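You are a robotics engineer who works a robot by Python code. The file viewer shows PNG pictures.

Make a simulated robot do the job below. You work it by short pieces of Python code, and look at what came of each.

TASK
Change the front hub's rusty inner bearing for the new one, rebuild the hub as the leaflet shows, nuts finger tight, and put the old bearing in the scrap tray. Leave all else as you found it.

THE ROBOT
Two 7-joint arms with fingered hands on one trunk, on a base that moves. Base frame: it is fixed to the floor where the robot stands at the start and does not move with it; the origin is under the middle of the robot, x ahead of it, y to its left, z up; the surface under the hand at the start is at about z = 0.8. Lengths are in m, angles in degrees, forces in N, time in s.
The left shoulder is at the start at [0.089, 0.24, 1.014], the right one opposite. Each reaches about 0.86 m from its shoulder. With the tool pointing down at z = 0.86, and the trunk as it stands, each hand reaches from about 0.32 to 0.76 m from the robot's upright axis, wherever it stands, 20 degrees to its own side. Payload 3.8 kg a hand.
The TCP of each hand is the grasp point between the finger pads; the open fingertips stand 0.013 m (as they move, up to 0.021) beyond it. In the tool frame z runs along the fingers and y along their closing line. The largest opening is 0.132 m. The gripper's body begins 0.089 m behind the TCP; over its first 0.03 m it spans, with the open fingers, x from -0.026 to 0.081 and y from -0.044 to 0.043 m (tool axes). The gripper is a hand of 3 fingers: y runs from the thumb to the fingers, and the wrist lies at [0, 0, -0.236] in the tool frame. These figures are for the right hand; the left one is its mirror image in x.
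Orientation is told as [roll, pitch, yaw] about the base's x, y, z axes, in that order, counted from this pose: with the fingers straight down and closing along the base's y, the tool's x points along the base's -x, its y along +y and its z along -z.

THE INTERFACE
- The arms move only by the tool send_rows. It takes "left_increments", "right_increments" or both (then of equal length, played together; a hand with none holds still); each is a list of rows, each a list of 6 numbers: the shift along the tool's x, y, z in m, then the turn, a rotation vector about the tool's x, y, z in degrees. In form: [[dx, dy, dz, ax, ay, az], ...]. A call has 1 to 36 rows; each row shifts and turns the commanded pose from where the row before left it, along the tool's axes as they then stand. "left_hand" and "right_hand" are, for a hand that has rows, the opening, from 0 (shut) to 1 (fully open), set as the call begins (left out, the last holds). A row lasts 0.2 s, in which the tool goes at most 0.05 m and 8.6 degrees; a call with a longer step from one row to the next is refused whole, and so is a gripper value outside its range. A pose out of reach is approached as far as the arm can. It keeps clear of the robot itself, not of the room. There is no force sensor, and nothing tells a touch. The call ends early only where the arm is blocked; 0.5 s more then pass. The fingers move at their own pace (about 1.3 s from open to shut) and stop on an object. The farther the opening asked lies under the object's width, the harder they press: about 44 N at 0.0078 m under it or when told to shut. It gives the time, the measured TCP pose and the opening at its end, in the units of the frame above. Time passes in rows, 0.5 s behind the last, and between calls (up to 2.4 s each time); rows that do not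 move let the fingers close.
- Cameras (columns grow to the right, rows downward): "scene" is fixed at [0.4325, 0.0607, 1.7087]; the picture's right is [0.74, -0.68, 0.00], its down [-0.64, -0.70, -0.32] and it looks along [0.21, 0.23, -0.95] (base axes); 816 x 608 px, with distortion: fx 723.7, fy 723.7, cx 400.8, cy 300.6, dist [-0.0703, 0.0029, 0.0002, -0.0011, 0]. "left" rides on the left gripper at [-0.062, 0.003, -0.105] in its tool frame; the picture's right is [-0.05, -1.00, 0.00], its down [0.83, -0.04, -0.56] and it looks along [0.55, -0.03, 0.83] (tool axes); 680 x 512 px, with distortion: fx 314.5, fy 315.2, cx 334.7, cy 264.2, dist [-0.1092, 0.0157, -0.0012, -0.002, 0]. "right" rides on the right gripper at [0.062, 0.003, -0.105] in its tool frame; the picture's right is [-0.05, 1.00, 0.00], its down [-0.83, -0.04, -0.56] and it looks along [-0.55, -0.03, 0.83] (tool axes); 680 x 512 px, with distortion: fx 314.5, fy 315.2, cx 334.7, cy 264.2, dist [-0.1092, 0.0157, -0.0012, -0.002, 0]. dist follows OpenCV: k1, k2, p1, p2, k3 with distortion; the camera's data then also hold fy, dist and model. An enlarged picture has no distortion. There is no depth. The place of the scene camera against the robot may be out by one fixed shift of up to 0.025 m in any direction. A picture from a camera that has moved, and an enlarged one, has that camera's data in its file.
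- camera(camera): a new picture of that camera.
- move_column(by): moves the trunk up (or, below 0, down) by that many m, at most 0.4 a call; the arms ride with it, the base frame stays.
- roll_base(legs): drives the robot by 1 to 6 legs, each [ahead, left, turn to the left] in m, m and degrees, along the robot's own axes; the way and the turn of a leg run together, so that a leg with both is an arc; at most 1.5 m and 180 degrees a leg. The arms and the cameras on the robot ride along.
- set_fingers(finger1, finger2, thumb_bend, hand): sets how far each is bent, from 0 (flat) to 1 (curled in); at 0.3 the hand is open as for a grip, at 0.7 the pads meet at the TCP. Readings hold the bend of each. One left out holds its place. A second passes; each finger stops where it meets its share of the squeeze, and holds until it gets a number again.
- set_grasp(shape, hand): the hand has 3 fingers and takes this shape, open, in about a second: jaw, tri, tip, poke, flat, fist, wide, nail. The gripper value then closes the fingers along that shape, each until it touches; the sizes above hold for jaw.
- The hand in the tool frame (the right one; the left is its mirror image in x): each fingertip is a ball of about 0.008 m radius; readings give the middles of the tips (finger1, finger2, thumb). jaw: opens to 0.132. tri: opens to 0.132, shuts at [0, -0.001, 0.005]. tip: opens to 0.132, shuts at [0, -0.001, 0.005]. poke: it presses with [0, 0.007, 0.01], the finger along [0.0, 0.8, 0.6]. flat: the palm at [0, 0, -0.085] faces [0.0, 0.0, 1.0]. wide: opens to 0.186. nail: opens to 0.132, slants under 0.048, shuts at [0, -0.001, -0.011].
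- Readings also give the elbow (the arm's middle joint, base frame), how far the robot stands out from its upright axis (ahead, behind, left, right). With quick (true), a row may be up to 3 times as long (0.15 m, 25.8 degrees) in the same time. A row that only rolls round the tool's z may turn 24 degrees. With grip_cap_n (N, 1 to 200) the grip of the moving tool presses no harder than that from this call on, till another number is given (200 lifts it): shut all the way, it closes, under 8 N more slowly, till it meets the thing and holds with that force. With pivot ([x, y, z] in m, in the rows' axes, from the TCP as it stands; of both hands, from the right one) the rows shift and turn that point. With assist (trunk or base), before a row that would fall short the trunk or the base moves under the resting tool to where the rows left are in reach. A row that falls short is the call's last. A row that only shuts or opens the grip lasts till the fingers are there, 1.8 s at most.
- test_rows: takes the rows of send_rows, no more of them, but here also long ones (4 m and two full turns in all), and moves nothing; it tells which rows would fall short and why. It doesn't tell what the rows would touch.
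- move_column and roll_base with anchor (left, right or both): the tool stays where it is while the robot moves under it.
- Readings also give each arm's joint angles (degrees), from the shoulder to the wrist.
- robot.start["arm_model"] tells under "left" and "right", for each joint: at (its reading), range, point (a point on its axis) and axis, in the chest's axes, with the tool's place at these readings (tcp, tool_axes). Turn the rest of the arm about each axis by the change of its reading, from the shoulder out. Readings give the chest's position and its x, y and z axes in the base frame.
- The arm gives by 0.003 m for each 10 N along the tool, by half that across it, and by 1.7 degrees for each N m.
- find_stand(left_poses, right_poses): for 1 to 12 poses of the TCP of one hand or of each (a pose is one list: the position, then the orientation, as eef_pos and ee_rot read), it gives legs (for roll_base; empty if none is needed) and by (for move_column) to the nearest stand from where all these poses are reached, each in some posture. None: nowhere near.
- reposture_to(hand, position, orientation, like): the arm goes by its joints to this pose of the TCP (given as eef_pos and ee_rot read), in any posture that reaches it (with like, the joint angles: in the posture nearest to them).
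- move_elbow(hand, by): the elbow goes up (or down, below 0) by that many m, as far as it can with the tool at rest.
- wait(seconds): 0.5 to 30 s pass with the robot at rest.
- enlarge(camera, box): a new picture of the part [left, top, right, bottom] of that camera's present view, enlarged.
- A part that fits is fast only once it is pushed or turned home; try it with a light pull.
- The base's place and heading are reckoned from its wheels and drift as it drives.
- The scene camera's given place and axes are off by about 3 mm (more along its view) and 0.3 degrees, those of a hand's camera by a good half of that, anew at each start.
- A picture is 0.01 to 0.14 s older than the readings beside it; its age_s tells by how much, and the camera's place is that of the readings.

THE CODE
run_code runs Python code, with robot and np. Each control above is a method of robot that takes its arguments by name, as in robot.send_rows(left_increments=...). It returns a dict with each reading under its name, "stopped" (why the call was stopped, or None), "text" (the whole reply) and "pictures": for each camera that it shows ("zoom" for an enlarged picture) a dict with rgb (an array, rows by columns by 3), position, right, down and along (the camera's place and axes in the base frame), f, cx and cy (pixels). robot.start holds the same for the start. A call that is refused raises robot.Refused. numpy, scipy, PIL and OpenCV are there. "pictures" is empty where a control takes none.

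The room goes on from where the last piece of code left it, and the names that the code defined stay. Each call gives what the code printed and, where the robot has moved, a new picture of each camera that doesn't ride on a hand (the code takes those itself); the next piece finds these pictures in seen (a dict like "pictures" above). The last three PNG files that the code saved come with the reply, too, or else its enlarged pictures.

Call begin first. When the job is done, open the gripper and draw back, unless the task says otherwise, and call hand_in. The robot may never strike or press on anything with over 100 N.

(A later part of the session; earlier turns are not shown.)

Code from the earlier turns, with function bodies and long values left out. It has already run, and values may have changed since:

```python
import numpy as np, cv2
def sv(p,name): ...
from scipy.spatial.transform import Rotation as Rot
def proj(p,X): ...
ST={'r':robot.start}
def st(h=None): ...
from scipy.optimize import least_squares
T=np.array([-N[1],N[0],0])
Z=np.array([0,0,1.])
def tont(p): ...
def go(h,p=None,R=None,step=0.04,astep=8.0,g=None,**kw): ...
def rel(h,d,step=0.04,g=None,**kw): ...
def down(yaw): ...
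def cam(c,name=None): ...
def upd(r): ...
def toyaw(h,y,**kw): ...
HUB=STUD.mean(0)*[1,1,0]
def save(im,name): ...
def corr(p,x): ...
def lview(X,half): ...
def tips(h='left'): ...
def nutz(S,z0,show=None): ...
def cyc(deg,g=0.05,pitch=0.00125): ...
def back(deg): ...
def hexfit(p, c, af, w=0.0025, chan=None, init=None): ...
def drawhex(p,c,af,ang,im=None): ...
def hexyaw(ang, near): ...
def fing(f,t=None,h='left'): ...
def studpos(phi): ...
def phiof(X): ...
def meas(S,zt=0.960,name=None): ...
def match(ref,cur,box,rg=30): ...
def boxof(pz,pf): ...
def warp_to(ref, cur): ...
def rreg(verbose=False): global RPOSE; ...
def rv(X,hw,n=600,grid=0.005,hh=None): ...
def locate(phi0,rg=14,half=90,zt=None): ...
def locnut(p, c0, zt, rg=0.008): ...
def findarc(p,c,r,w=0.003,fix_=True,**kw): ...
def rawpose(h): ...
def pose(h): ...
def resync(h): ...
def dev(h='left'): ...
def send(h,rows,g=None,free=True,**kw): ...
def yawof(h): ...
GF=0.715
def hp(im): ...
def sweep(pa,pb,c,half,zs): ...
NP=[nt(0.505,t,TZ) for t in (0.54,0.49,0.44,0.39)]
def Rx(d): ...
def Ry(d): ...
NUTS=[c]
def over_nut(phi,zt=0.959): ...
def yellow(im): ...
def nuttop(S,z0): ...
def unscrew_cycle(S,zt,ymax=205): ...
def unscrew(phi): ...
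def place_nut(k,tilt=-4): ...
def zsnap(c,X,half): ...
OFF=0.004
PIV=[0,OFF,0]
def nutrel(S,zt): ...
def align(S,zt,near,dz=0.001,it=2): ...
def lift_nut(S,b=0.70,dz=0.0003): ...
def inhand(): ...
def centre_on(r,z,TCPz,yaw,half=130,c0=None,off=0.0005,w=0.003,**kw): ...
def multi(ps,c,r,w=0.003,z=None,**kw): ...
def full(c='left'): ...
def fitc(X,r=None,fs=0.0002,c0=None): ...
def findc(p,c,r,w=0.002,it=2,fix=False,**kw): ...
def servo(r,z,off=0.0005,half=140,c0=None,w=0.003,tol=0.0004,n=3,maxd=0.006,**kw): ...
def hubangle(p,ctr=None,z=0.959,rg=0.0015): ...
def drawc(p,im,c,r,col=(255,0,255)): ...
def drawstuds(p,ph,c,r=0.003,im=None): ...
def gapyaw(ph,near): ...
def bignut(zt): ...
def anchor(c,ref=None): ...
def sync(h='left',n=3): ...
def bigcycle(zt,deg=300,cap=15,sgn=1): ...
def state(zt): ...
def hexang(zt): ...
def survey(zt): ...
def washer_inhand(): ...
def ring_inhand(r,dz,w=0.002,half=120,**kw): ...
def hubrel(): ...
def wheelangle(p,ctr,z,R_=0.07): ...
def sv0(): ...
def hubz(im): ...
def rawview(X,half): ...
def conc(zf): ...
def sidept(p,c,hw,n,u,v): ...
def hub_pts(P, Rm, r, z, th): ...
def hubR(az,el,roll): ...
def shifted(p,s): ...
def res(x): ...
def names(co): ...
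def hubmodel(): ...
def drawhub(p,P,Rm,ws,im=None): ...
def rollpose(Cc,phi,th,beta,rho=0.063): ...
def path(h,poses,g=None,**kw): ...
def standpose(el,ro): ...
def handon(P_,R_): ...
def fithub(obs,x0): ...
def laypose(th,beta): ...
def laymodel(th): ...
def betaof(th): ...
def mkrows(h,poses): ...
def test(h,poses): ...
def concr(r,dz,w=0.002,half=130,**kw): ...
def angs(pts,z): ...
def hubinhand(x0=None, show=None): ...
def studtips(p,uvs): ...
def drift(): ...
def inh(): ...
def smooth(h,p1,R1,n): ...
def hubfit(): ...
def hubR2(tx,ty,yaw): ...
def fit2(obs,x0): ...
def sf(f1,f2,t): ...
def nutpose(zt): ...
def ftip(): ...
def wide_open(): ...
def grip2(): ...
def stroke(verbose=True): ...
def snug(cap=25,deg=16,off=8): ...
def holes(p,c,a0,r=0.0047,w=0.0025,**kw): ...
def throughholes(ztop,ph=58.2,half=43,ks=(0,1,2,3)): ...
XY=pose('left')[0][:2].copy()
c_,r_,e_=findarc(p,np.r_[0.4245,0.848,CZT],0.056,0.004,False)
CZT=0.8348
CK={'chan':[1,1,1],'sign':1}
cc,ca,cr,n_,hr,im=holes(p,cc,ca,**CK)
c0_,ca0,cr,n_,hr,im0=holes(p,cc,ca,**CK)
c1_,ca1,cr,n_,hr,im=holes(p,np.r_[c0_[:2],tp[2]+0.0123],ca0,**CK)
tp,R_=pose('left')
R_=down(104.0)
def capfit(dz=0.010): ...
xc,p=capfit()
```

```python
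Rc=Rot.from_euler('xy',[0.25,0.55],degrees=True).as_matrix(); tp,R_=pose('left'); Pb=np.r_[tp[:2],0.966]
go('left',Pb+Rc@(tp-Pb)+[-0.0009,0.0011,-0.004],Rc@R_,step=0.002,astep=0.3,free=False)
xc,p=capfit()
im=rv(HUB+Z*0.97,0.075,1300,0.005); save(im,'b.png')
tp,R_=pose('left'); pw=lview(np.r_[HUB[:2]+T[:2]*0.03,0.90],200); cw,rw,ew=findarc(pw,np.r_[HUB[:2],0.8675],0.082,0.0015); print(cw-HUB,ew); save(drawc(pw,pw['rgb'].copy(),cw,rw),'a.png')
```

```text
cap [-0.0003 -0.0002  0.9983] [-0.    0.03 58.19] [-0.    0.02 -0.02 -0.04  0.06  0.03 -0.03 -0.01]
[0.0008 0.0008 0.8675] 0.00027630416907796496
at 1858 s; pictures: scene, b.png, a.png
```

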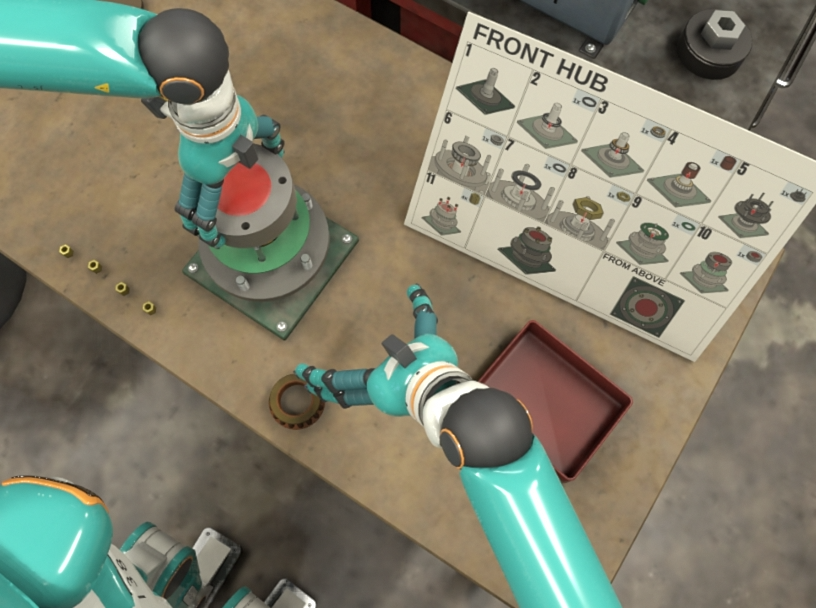

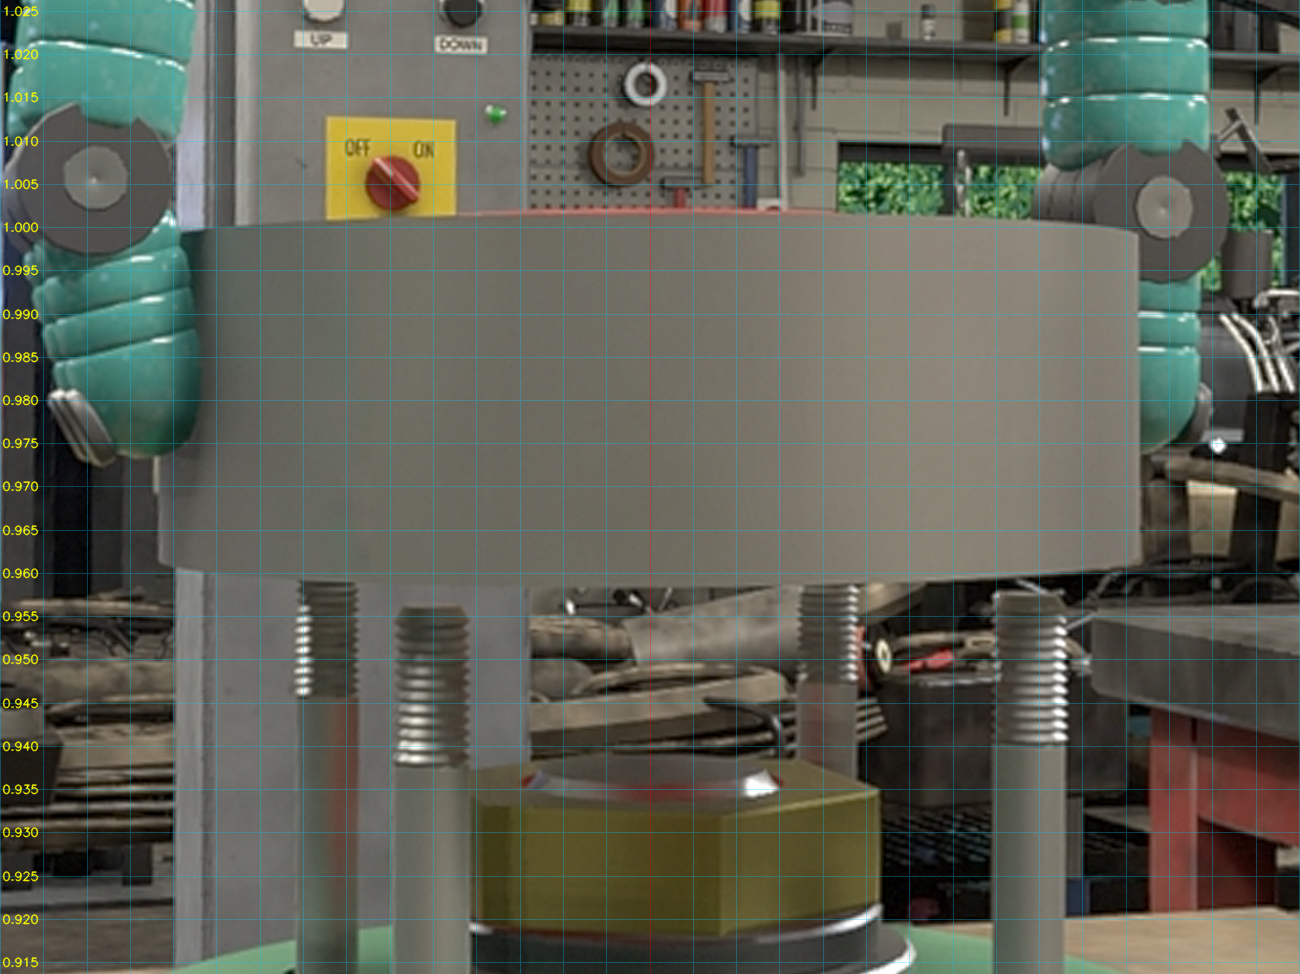

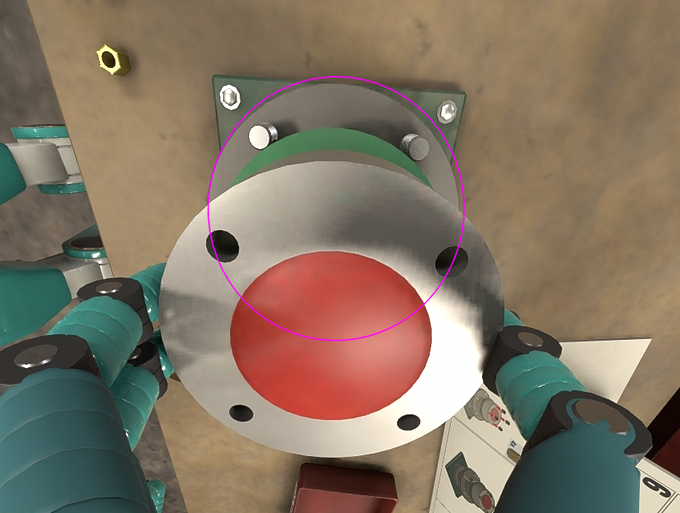

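```python
rel('left',[0.0002,0,-0.002],free=False); XY=pose('left')[0][:2].copy(); z0=pose('left')[0][2]; print(z0)
for dz in (0.002,0.004,0.006,0.009,0.013):
    go('left',np.r_[XY,z0-dz],step=0.002,free=False); print(dz,dev(),ST['r']['left_grip_width'])
    if dev()[2]>0.0025: break
xc,p=capfit(); save(rv(HUB+Z*0.96,0.075,1100,0.005),'b.png')
```

```text
0.9859985546113371
0.002 [-0.0004 -0.0001 -0.0018] 0.1017
0.004 [-0.      0.0008 -0.0005] 0.1017
0.006 [ 0.0022  0.0003 -0.0011] 0.1017
0.009 [ 0.0003  0.0004 -0.0013] 0.1017
0.013 [ 0.0012  0.002  -0.0011] 0.1017
cap [-0.0001 -0.0002  0.9832] [-0.06 -0.03 58.14] [-0.02  0.06 -0.02 -0.07  0.05  0.05  0.01 -0.03]
at 1862 s; pictures: scene, b.png
```

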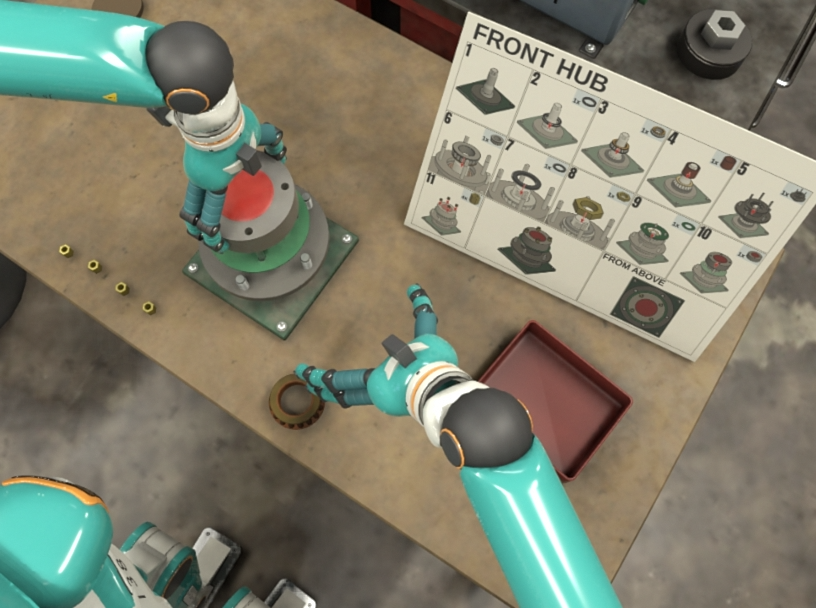

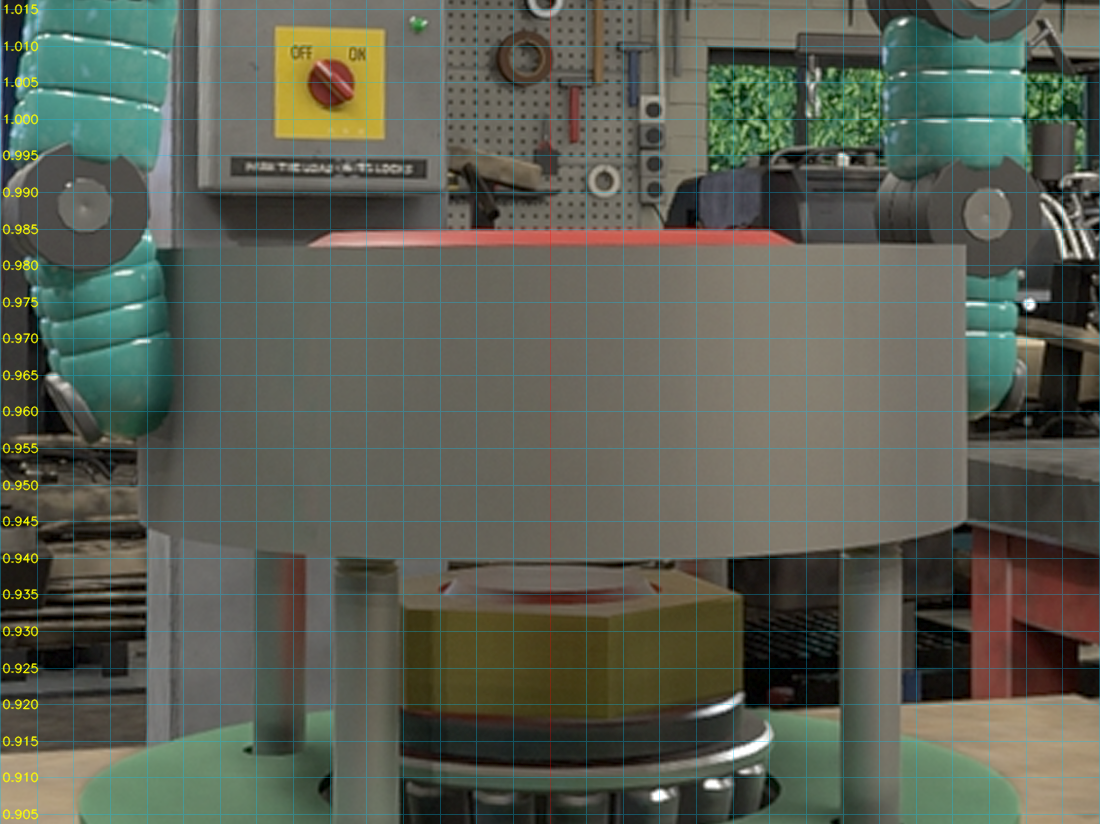

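```python
z0=pose('left')[0][2]
for dz in (0.008,0.016,0.024,0.031,0.035,0.038,0.041,0.044):
    go('left',np.r_[XY,z0-dz],step=0.004,free=False); print(dz,dev(),ST['r']['left_grip_width'])
    if dev()[2]>0.005: break
zr=rawpose('left')[0][2]; a1=rv(HUB+Z*0.93,0.075,700,0.005)
if dz>0.036:
    go('left',np.r_[XY,zr],step=0.003,free=False); send('left',[[0]*6]*2,g=1.0,free=False); go('left',np.r_[XY,0.96],step=0.008,free=False); go('left',np.r_[XY,1.0],step=0.02); sync('left')
save(rv(HUB+Z*0.93,0.075,1200,0.005),'b.png')
print(GF,PIV,OFF,NP)
```

```text
0.008 [ 0.0003  0.0008 -0.0005] 0.1015
0.016 [ 0.0005  0.0013 -0.0009] 0.1015
0.024 [ 0.0008  0.001  -0.0011] 0.1015
0.031 [-0.     -0.0001 -0.0015] 0.1015
0.035 [-0.0006  0.0006 -0.0014] 0.1018
0.038 [ 0.0008  0.0024 -0.0002] 0.1018
0.041 [0.0007 0.0021 0.0024] 0.1017
0.044 [ 0.0016 -0.0001  0.0056] 0.1016
0.715 [0, 0.004, 0] 0.004 [array([0.3503, 0.6511, 0.798 ]), array([0.3631, 0.6027, 0.798 ]), array([0.3758, 0.5544, 0.798 ]), array([0.3886, 0.5061, 0.798 ])]
at 1873 s; pictures: scene, b.png
```

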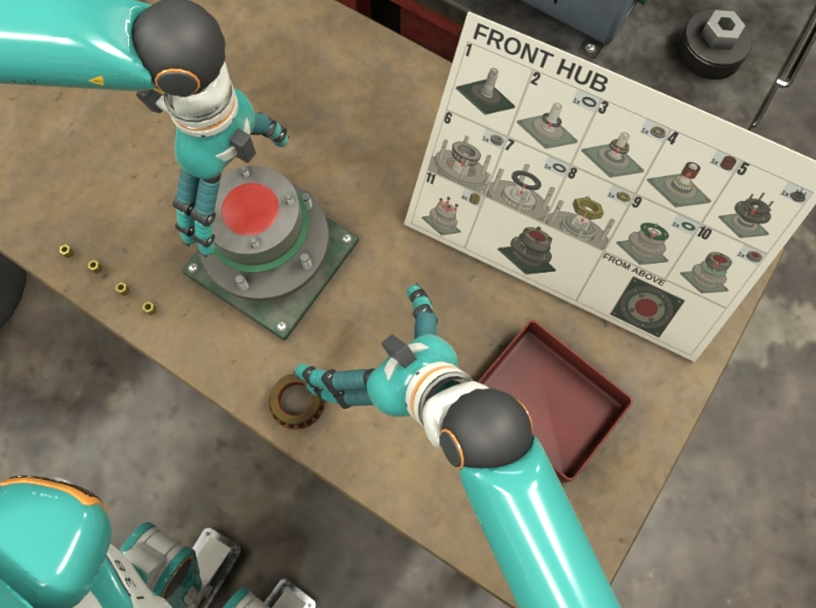

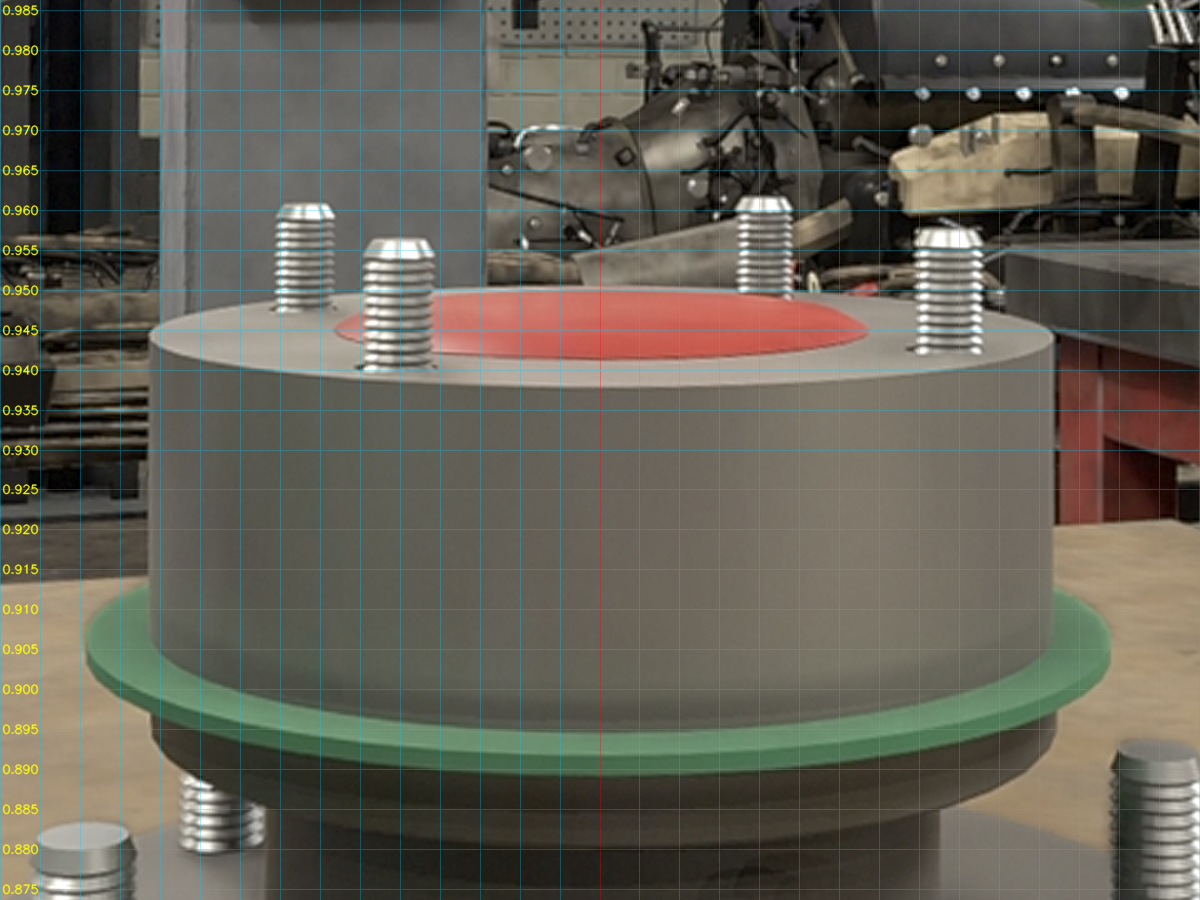

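```python
ST['bad']=False
upd(robot.set_grasp(shape='tip',hand='left')); send('left',[[0]*6],g=0.25,grip_cap_n=200); fing(0.61); tips()
def over_table_nut(k):
    X=np.r_[NUTS[k][:2],0.812]
    toyaw('left',-75,astep=24)
    go('left',np.r_[X[:2],max(0.995,pose('left')[0][2])],down(-75),step=0.035); go('left',np.r_[X[:2],0.84],down(-75),step=0.03); sync('left')
    p=lview(X,70); c,ang,sc=locnut(p,X,0.812); print(tont(c),ang,sc); assert sc>0.4
    y=hexyaw(ang,-75); R=down(y); go('left',np.r_[c[:2],0.826]-R[:,1]*OFF,R,step=0.008)
    for it in range(3):
        c,ang,p=nutrel(c,0.812); tp,R=pose('left'); e=(c-tp-R[:,1]*OFF)*[1,1,0]
        if np.linalg.norm(e)<0.0004: break
        rel('left',e,free=False)
    print('yaw',y,e); return c,p
c,p=over_table_nut(3); tips(); sv(p,'a.png')
tp=pose('left')[0]; go('left',np.r_[tp[:2],0.8148],step=0.004,free=False); print(dev())
p=lview(c,80); sv(p,'b.png'); save(rv(c,0.04,800,0.005),'c.png')
```

```text
w 0.0338 [0.61, 0.61, 0.6] [[-0.012, 0.0229, 0.0054], [0.0123, 0.0229, 0.0058], [0.0007, -0.0241, 0.0038]]
[0.5084 0.3916 0.812 ] 14.062500000000002 0.49256247
yaw -75.9375 [ 0.0001  0.0002 -0.    ]
w 0.0334 [0.61, 0.61, 0.6] [[-0.012, 0.0229, 0.0054], [0.0123, 0.0229, 0.0058], [0.0007, -0.0241, 0.0038]]
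[ 0.0007 -0.0009 -0.0003]
at 1885 s; pictures: scene, a.png, b.png, c.png
```

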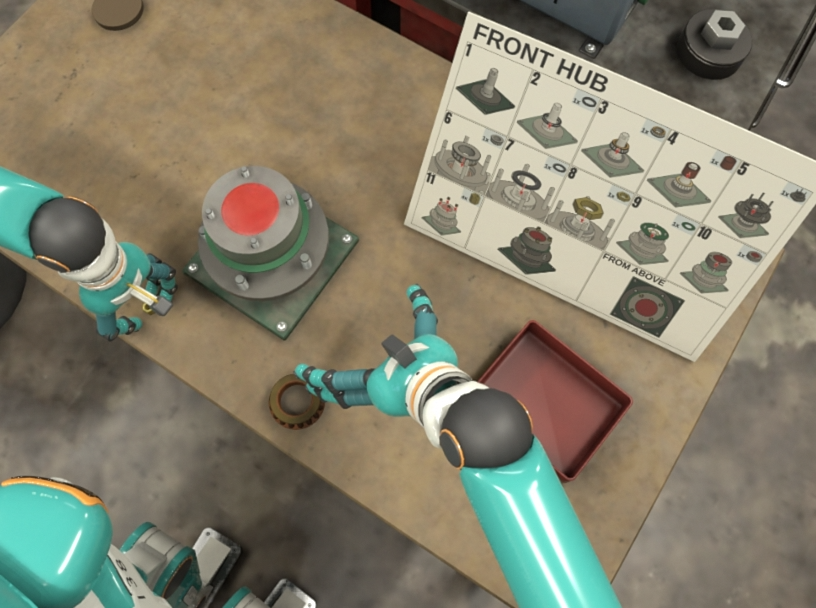

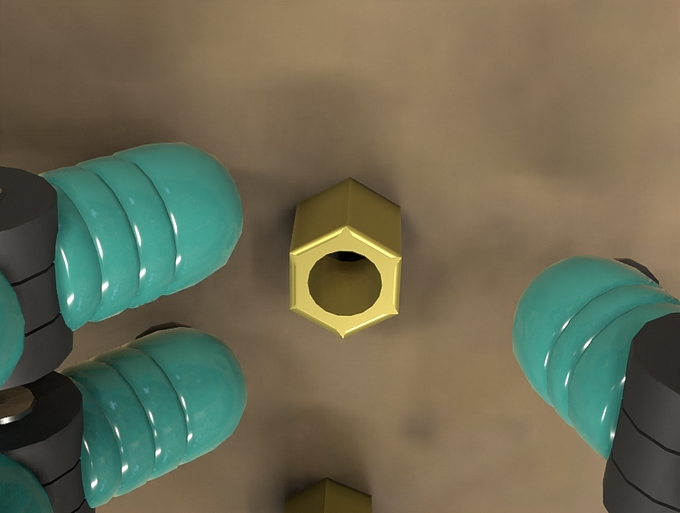

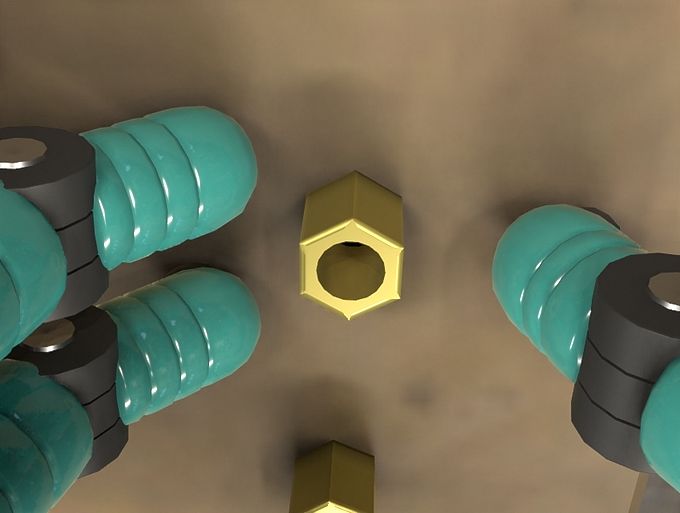

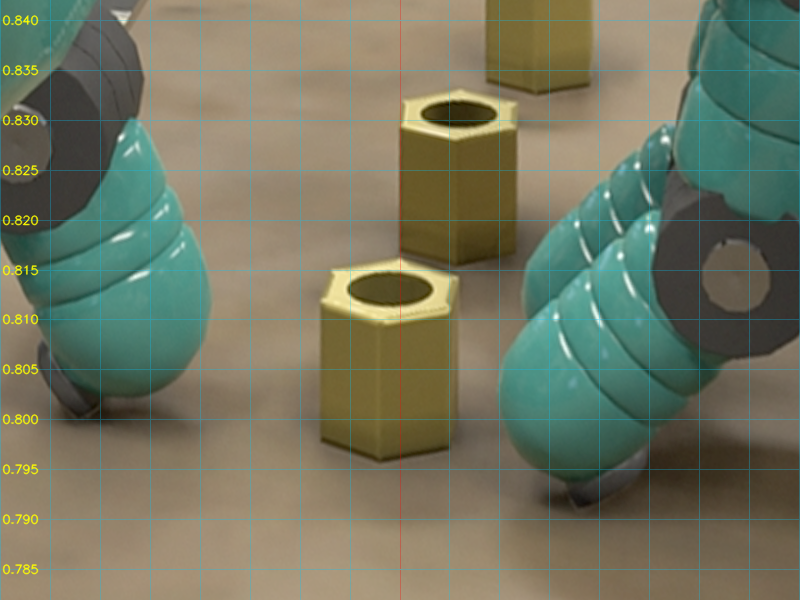

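```python
import inspect
st(); tips(); print(pose('left'), tont(pose('left')[0]))
p=full('left'); sv(p,'a.png')
o,sc,p=inhand(); print(o,sc); sv(p,'b.png')
s=cam('scene','c.png')
```

```text
left [0.3886 0.5068 0.8145] [0.1, 0.1, -75.8] w 0.0334 q [83.4, 63.3, -94.7, 117.8, -102.4, 64.8, -105.8] t 1885.0
right [0.5487 0.2533 0.9502] [-0.1, -45.1, 87.9] w 0.1323 q [58.0, 63.4, -49.3, 112.3, 91.7, -50.2, -110.9] t 1885.0
w 0.0334 [0.61, 0.61, 0.6] [[-0.012, 0.0229, 0.0054], [0.0123, 0.0229, 0.0058], [0.0007, -0.0241, 0.0038]]
(array([0.3879, 0.5077, 0.8148]), array([[-0.2431,  0.97  , -0.0004],
       [ 0.97  ,  0.2431, -0.0001],
       [-0.    , -0.0004, -1.    ]])) [0.5047 0.3917 0.8148]
[-0.0015  0.0031  0.    ] 0.30088985
at 1885 s; pictures: a.png, b.png, c.png
```

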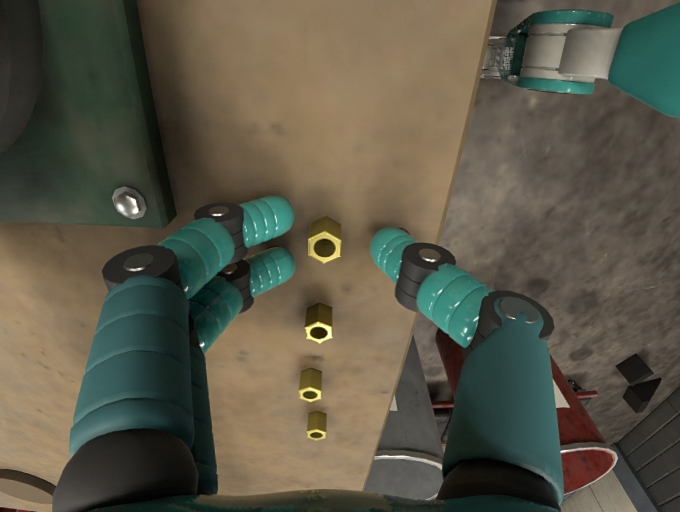

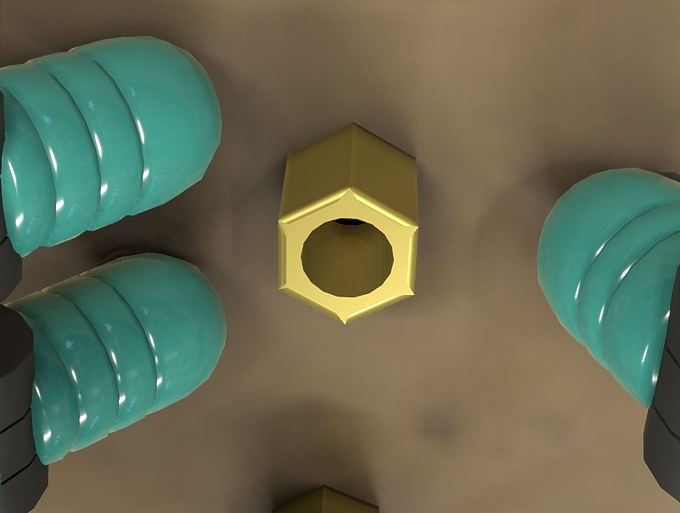

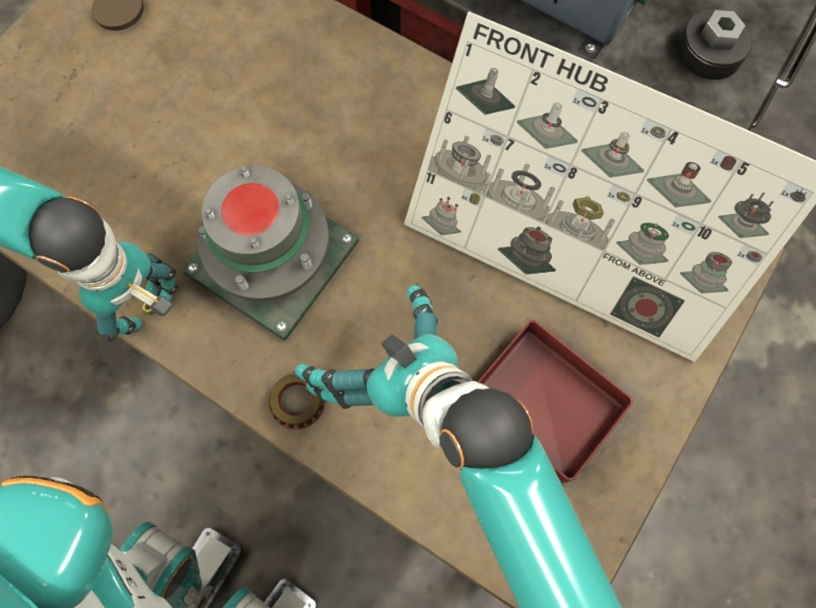

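```python
z=robot.enlarge(camera='scene',box=[400,170,580,305])['pictures']['zoom']; sv(z,'a.png')
z=robot.enlarge(camera='scene',box=[570,220,750,355])['pictures']['zoom']; sv(z,'c.png')
fing(0.70); tips()
send('left',[[0,0,-0.001,0,0,0]]*14,free=False); tips()
o,sc,p=inhand(); print(o,sc); sv(p,'b.png')
```

```text
w 0.0 [0.72, 0.65, 0.7] [[-0.0129, 0.0033, 0.004], [0.0116, 0.0185, 0.0038], [0.0001, -0.0031, 0.0031]]
w 0.0099 [0.66, 0.72, 0.7] [[-0.0117, 0.0126, 0.0065], [0.0119, 0.0033, 0.0067], [-0.0001, -0.0084, 0.0046]]
[-0.0031  0.0054 -0.    ] 0.38240296
at 1889 s; pictures: scene, a.png, c.png, b.png
```

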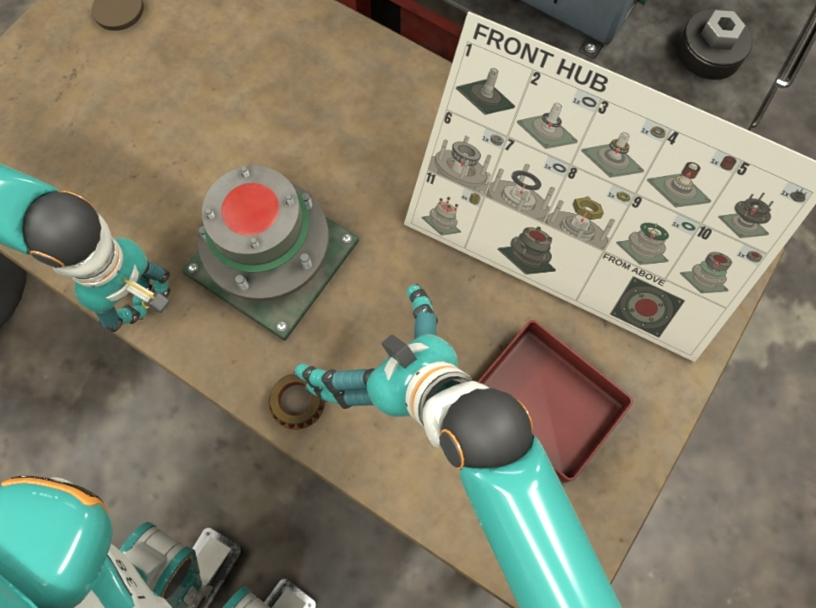

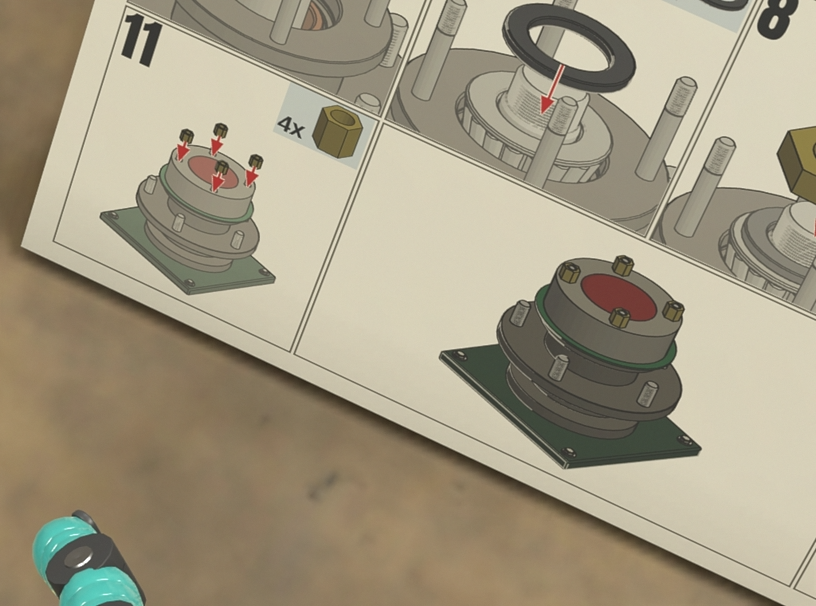

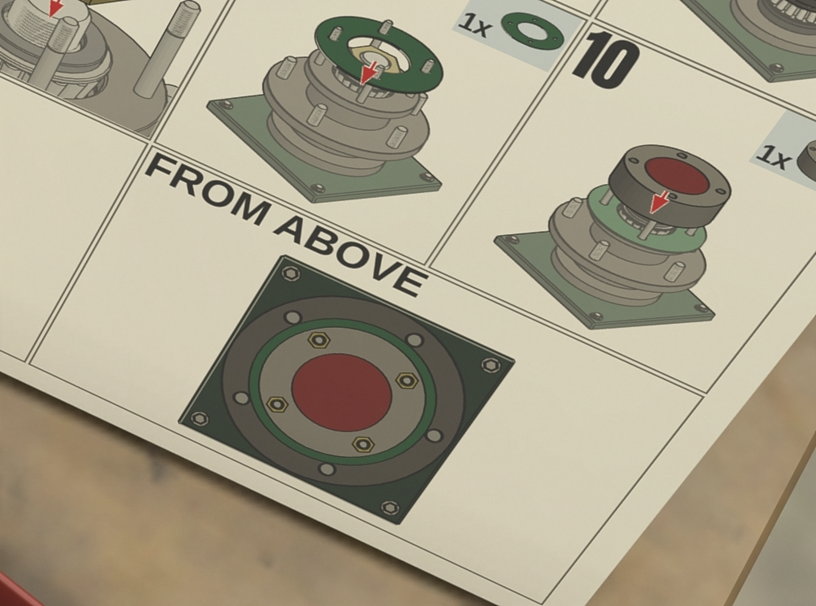

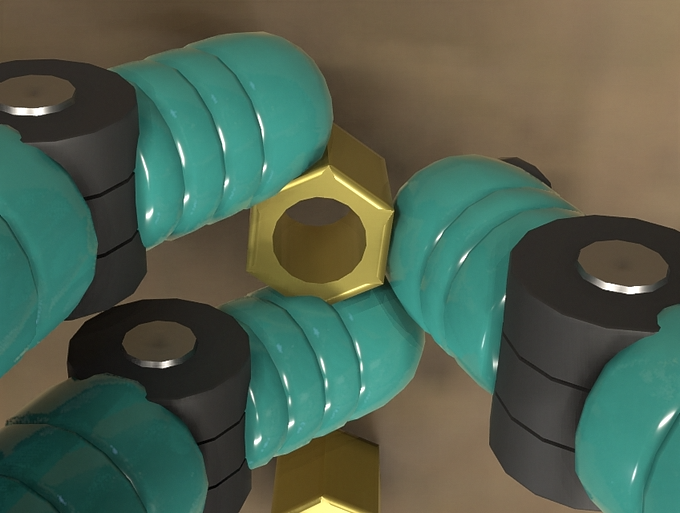

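```python
print(pose('left')[0], rawpose('left')[0])
p0,R=pose('left'); go('left',np.r_[p0[:2],0.8170],R,step=0.001,free=False); tips()
p=lview(np.r_[p0[:2],0.812],60); sv(p,'a.png')
fing(0.61); tips()
p=lview(np.r_[p0[:2],0.812],60); sv(p,'b.png')
c,ang,sc=locnut(p,np.r_[p0[:2],0.812]+R[:,1]*0.004,0.812); print(tont(c),ang,sc,R.T@(c-pose('left')[0]))
```

```text
[0.3879 0.5077 0.8288] [0.3876 0.5049 0.8274]
w 0.01 [0.66, 0.72, 0.7] [[-0.0117, 0.0126, 0.0065], [0.0119, 0.0033, 0.0067], [-0.0001, -0.0084, 0.0046]]
w 0.039 [0.57, 0.65, 0.62] [[-0.0118, 0.0284, 0.0073], [0.0119, 0.0161, 0.0044], [-0.0004, -0.0253, 0.0054]]
[0.5144 0.3978 0.812 ] 24.187500000000004 0.17436957 [0.0062 0.0096 0.005 ]
at 1894 s; pictures: scene, a.png, b.png
```

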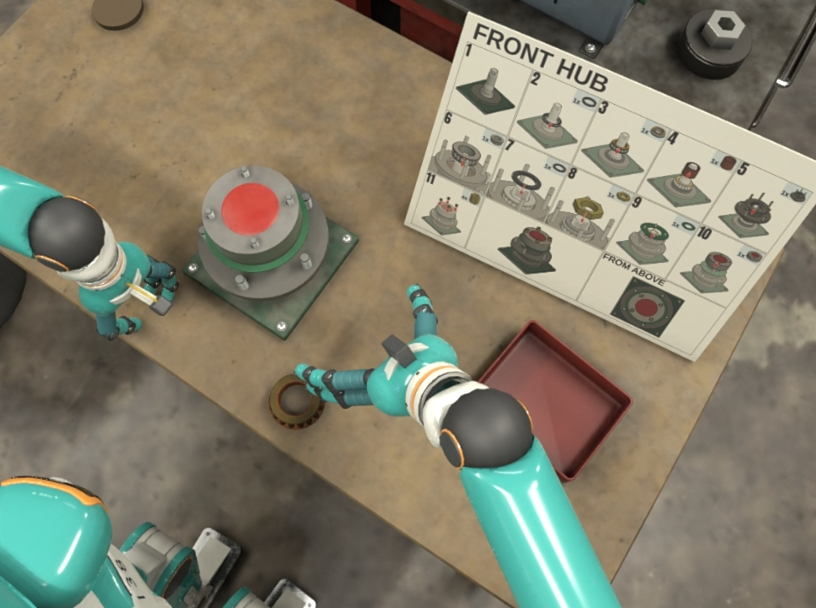

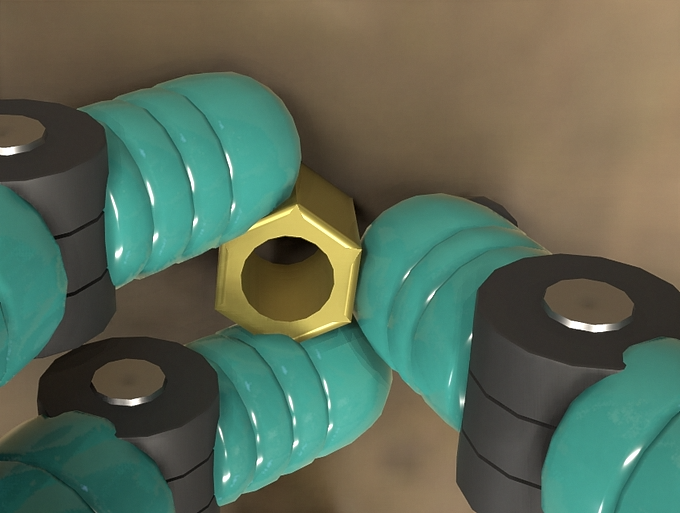

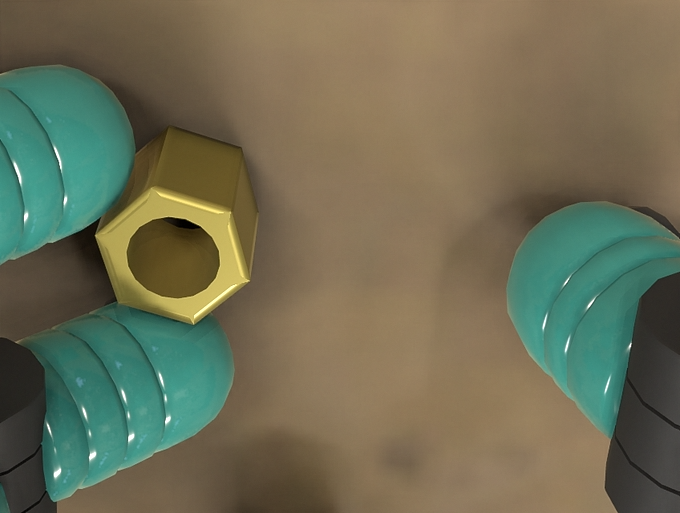

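```python
robot.wait(seconds=1.0)
upd(robot.send_rows(left_increments=[[0,0,0,0,0,0]])); tips()
p=full('left'); sv(p,'a.png')
p0,R=pose('left'); p=lview(np.r_[p0[:2],0.812]+R[:,1]*0.015,60); sv(p,'b.png')
for zt in [0.812,0.814,0.816,0.818,0.82]:
    X=np.r_[p0[:2],zt]+R[:,1]*0.016
    c,ang,sc=locnut(p,X,zt,rg=0.008); print(zt,tont(c),ang,sc,R.T@(c-p0))
```

```text
w 0.0379 [0.57, 0.61, 0.61] [[-0.0118, 0.0284, 0.0073], [0.0125, 0.0215, 0.0044], [-0.0002, -0.023, 0.0038]]
0.812 [0.5207 0.3889 0.812 ] 28.124999999999993 0.3408687 [-0.0026  0.016   0.005 ]
0.814 [0.5205 0.3878 0.814 ] 28.124999999999993 0.34216246 [-0.0038  0.0158  0.003 ]
0.816 [0.5201 0.3867 0.816 ] 28.499999999999996 0.3405974 [-0.0048  0.0154  0.001 ]
0.818 [0.5199 0.3855 0.818 ] 18.1875 0.3347306 [-0.006   0.0153 -0.001 ]
0.82 [0.5198 0.3844 0.82  ] 18.0 0.32676917 [-0.0071  0.0152 -0.003 ]
at 1895 s; pictures: scene, a.png, b.png
```

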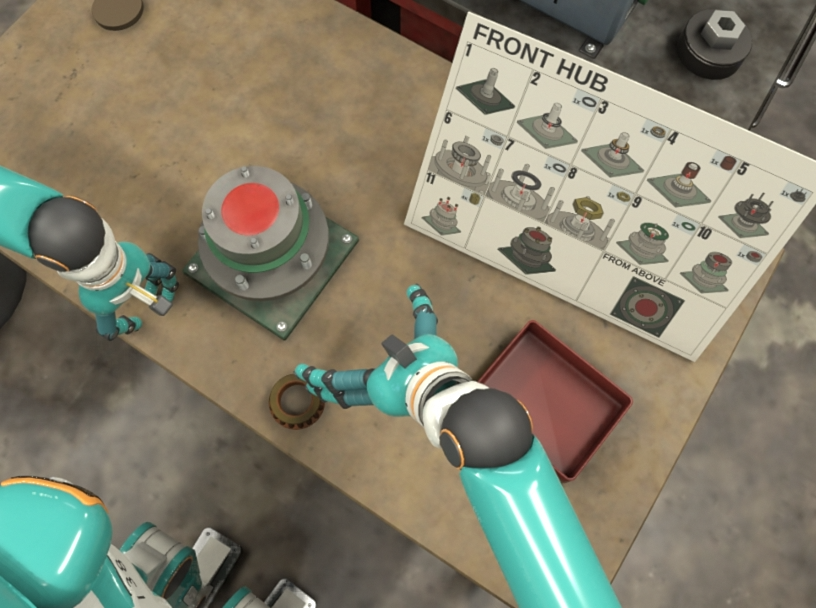

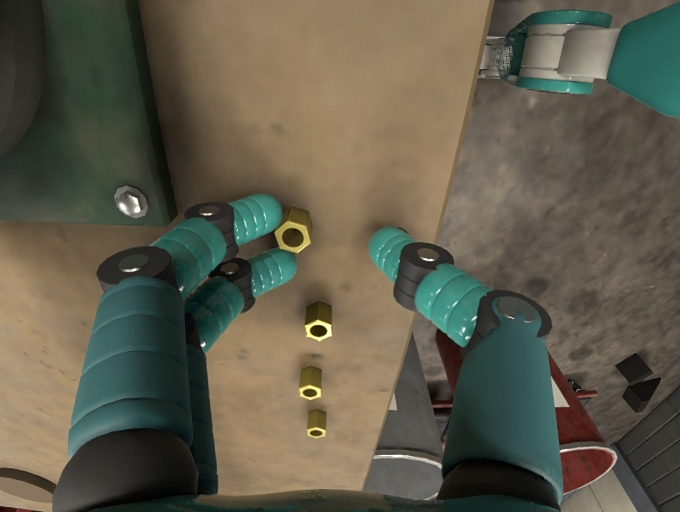

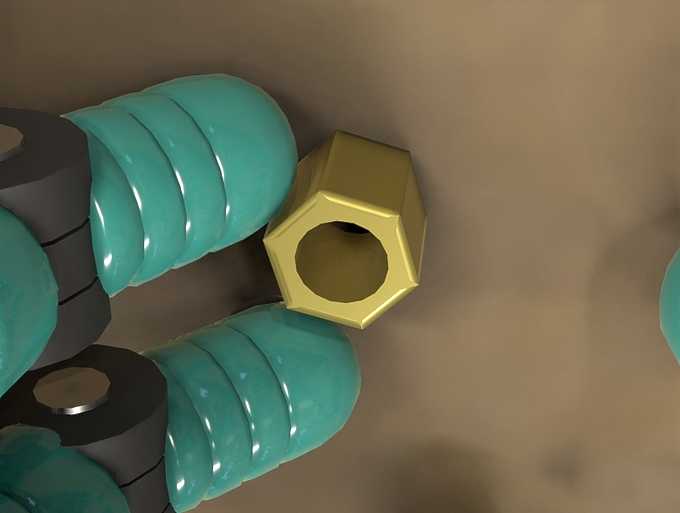

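```python
sf(0.52,0.56,0.61); tips()
p=lview(np.r_[p0[:2],0.812]+R[:,1]*0.015,60); sv(p,'b.png')
c,ang,sc=locnut(p,np.r_[p0[:2],0.812]+R[:,1]*0.016,0.812,rg=0.008); print(tont(c),ang,sc,R.T@(c-p0))
```

```text
w 0.0464 [0.52, 0.56, 0.61] [[-0.013, 0.0371, 0.0056], [0.0117, 0.0316, 0.0053], [-0.0002, -0.023, 0.0038]]
[0.5207 0.3889 0.812 ] 27.374999999999996 0.37687728 [-0.0027  0.016   0.005 ]
at 1896 s; pictures: scene, b.png
```

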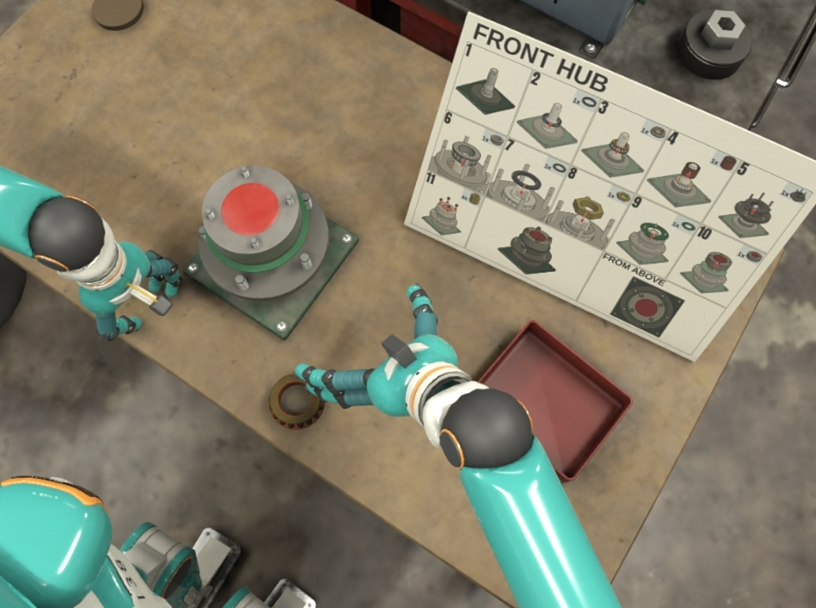

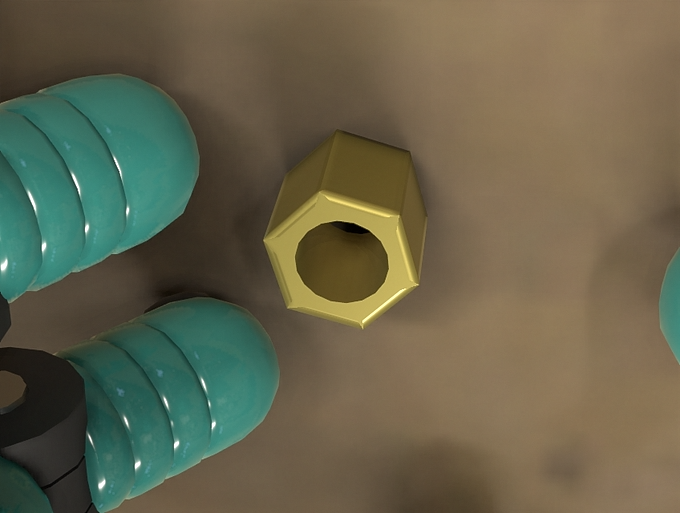

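```python
NUTS[3]=c.copy()
rel('left',[0,0,0.012],step=0.004,free=False); fing(0.61); tips(); sync('left')
def centre_table(c,near=-75):
    c,ang,p=nutrel(c,0.812); y=hexyaw(ang,near); R=down(y)
    toyaw('left',y,pivot=PIV,free=False); go('left',np.r_[c[:2],0.826]-R[:,1]*OFF,R,step=0.008)
    for it in range(3):
        c,ang,p=nutrel(c,0.812); tp,R=pose('left'); e=(c-tp-R[:,1]*OFF)*[1,1,0]
        if np.linalg.norm(e)<0.0004: break
        rel('left',e,free=False)
    print('yaw',y,e); return c,p
c,p=centre_table(c)
p0,R=pose('left'); go('left',np.r_[p0[:2],0.8162],R,step=0.003,free=False)
c,ang,p=nutrel(c,0.812); tp,R=pose('left'); print(R.T@(c-tp),ang,rawpose('left')[0]); sv(p,'a.png')
fing(0.655); tips(); p=lview(c,60); sv(p,'b.png')
```

```text
w 0.0334 [0.61, 0.61, 0.61] [[-0.0122, 0.0228, 0.0053], [0.0115, 0.0234, 0.0049], [-0.0002, -0.023, 0.0038]]
Traceback (most recent call last):
  File "code220", line 11, in <module>
    c,p=centre_table(c)
        ~~~~~~~~~~~~^^^
  File "code220", line 4, in centre_table
    c,ang,p=nutrel(c,0.812); y=hexyaw(ang,near); R=down(y)
            ~~~~~~^^^^^^^^^
  File "code56", line 7, in nutrel
    if sc<0.3: sv(p,'c.png'); raise Exception('nut not found %s'%sc)
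                              ^^^^^^^^^^^^^^^^^^^^^^^^^^^^^^^^^^^^^^
Exception: nut not found 0.2799608
at 1899 s; pictures: scene, c.png
```

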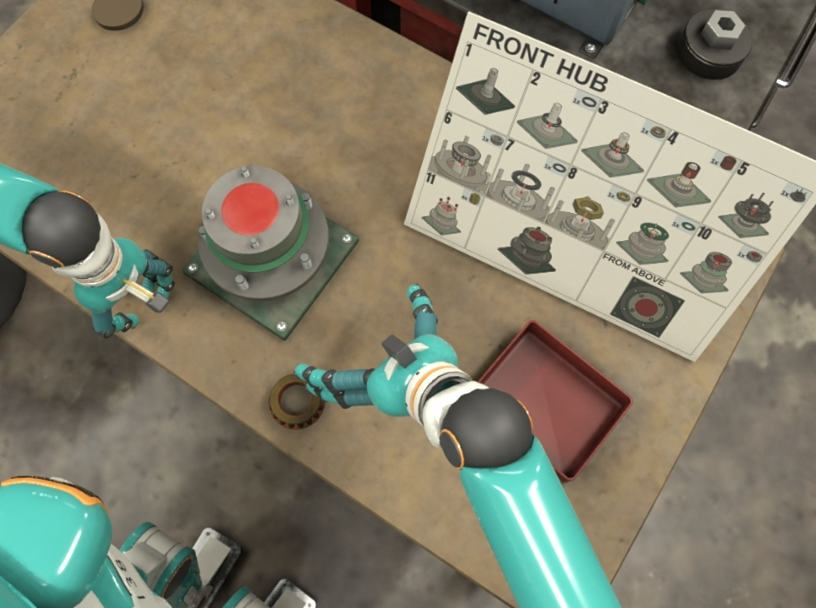

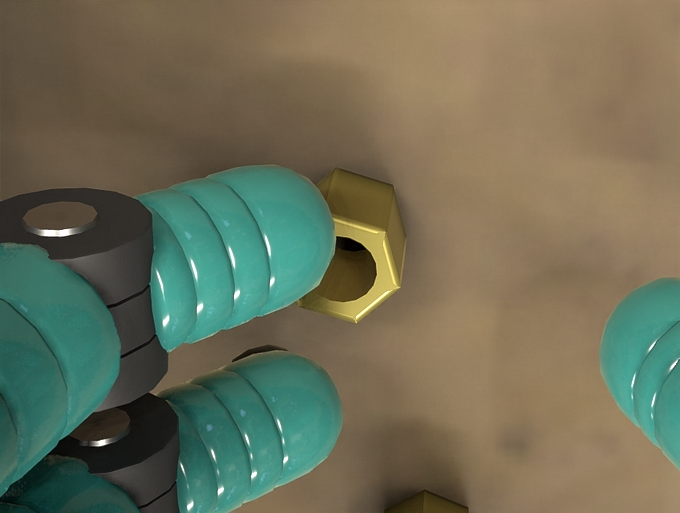

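```python
c=NUTS[3].copy(); p0,R=pose('left'); go('left',np.r_[c[:2],0.829]-R[:,1]*OFF,R,step=0.008)
c,p=centre_table(c)
p0,R=pose('left'); go('left',np.r_[p0[:2],0.8162],R,step=0.003,free=False)
c,ang,p=nutrel(c,0.812); tp,R=pose('left'); print(R.T@(c-tp),ang,rawpose('left')[0]); sv(p,'a.png')
fing(0.655); tips(); p=lview(c,60); sv(p,'b.png')
```

```text
yaw -61.5 [ 0.0002  0.     -0.    ]
[0.     0.0042 0.0042] 29.249999999999993 [0.4014 0.5053 0.8162]
w 0.0209 [0.65, 0.65, 0.65] [[-0.0125, 0.0166, 0.0045], [0.0123, 0.0158, 0.0054], [0.0001, -0.0181, 0.003]]
at 1903 s; pictures: scene, a.png, b.png
```

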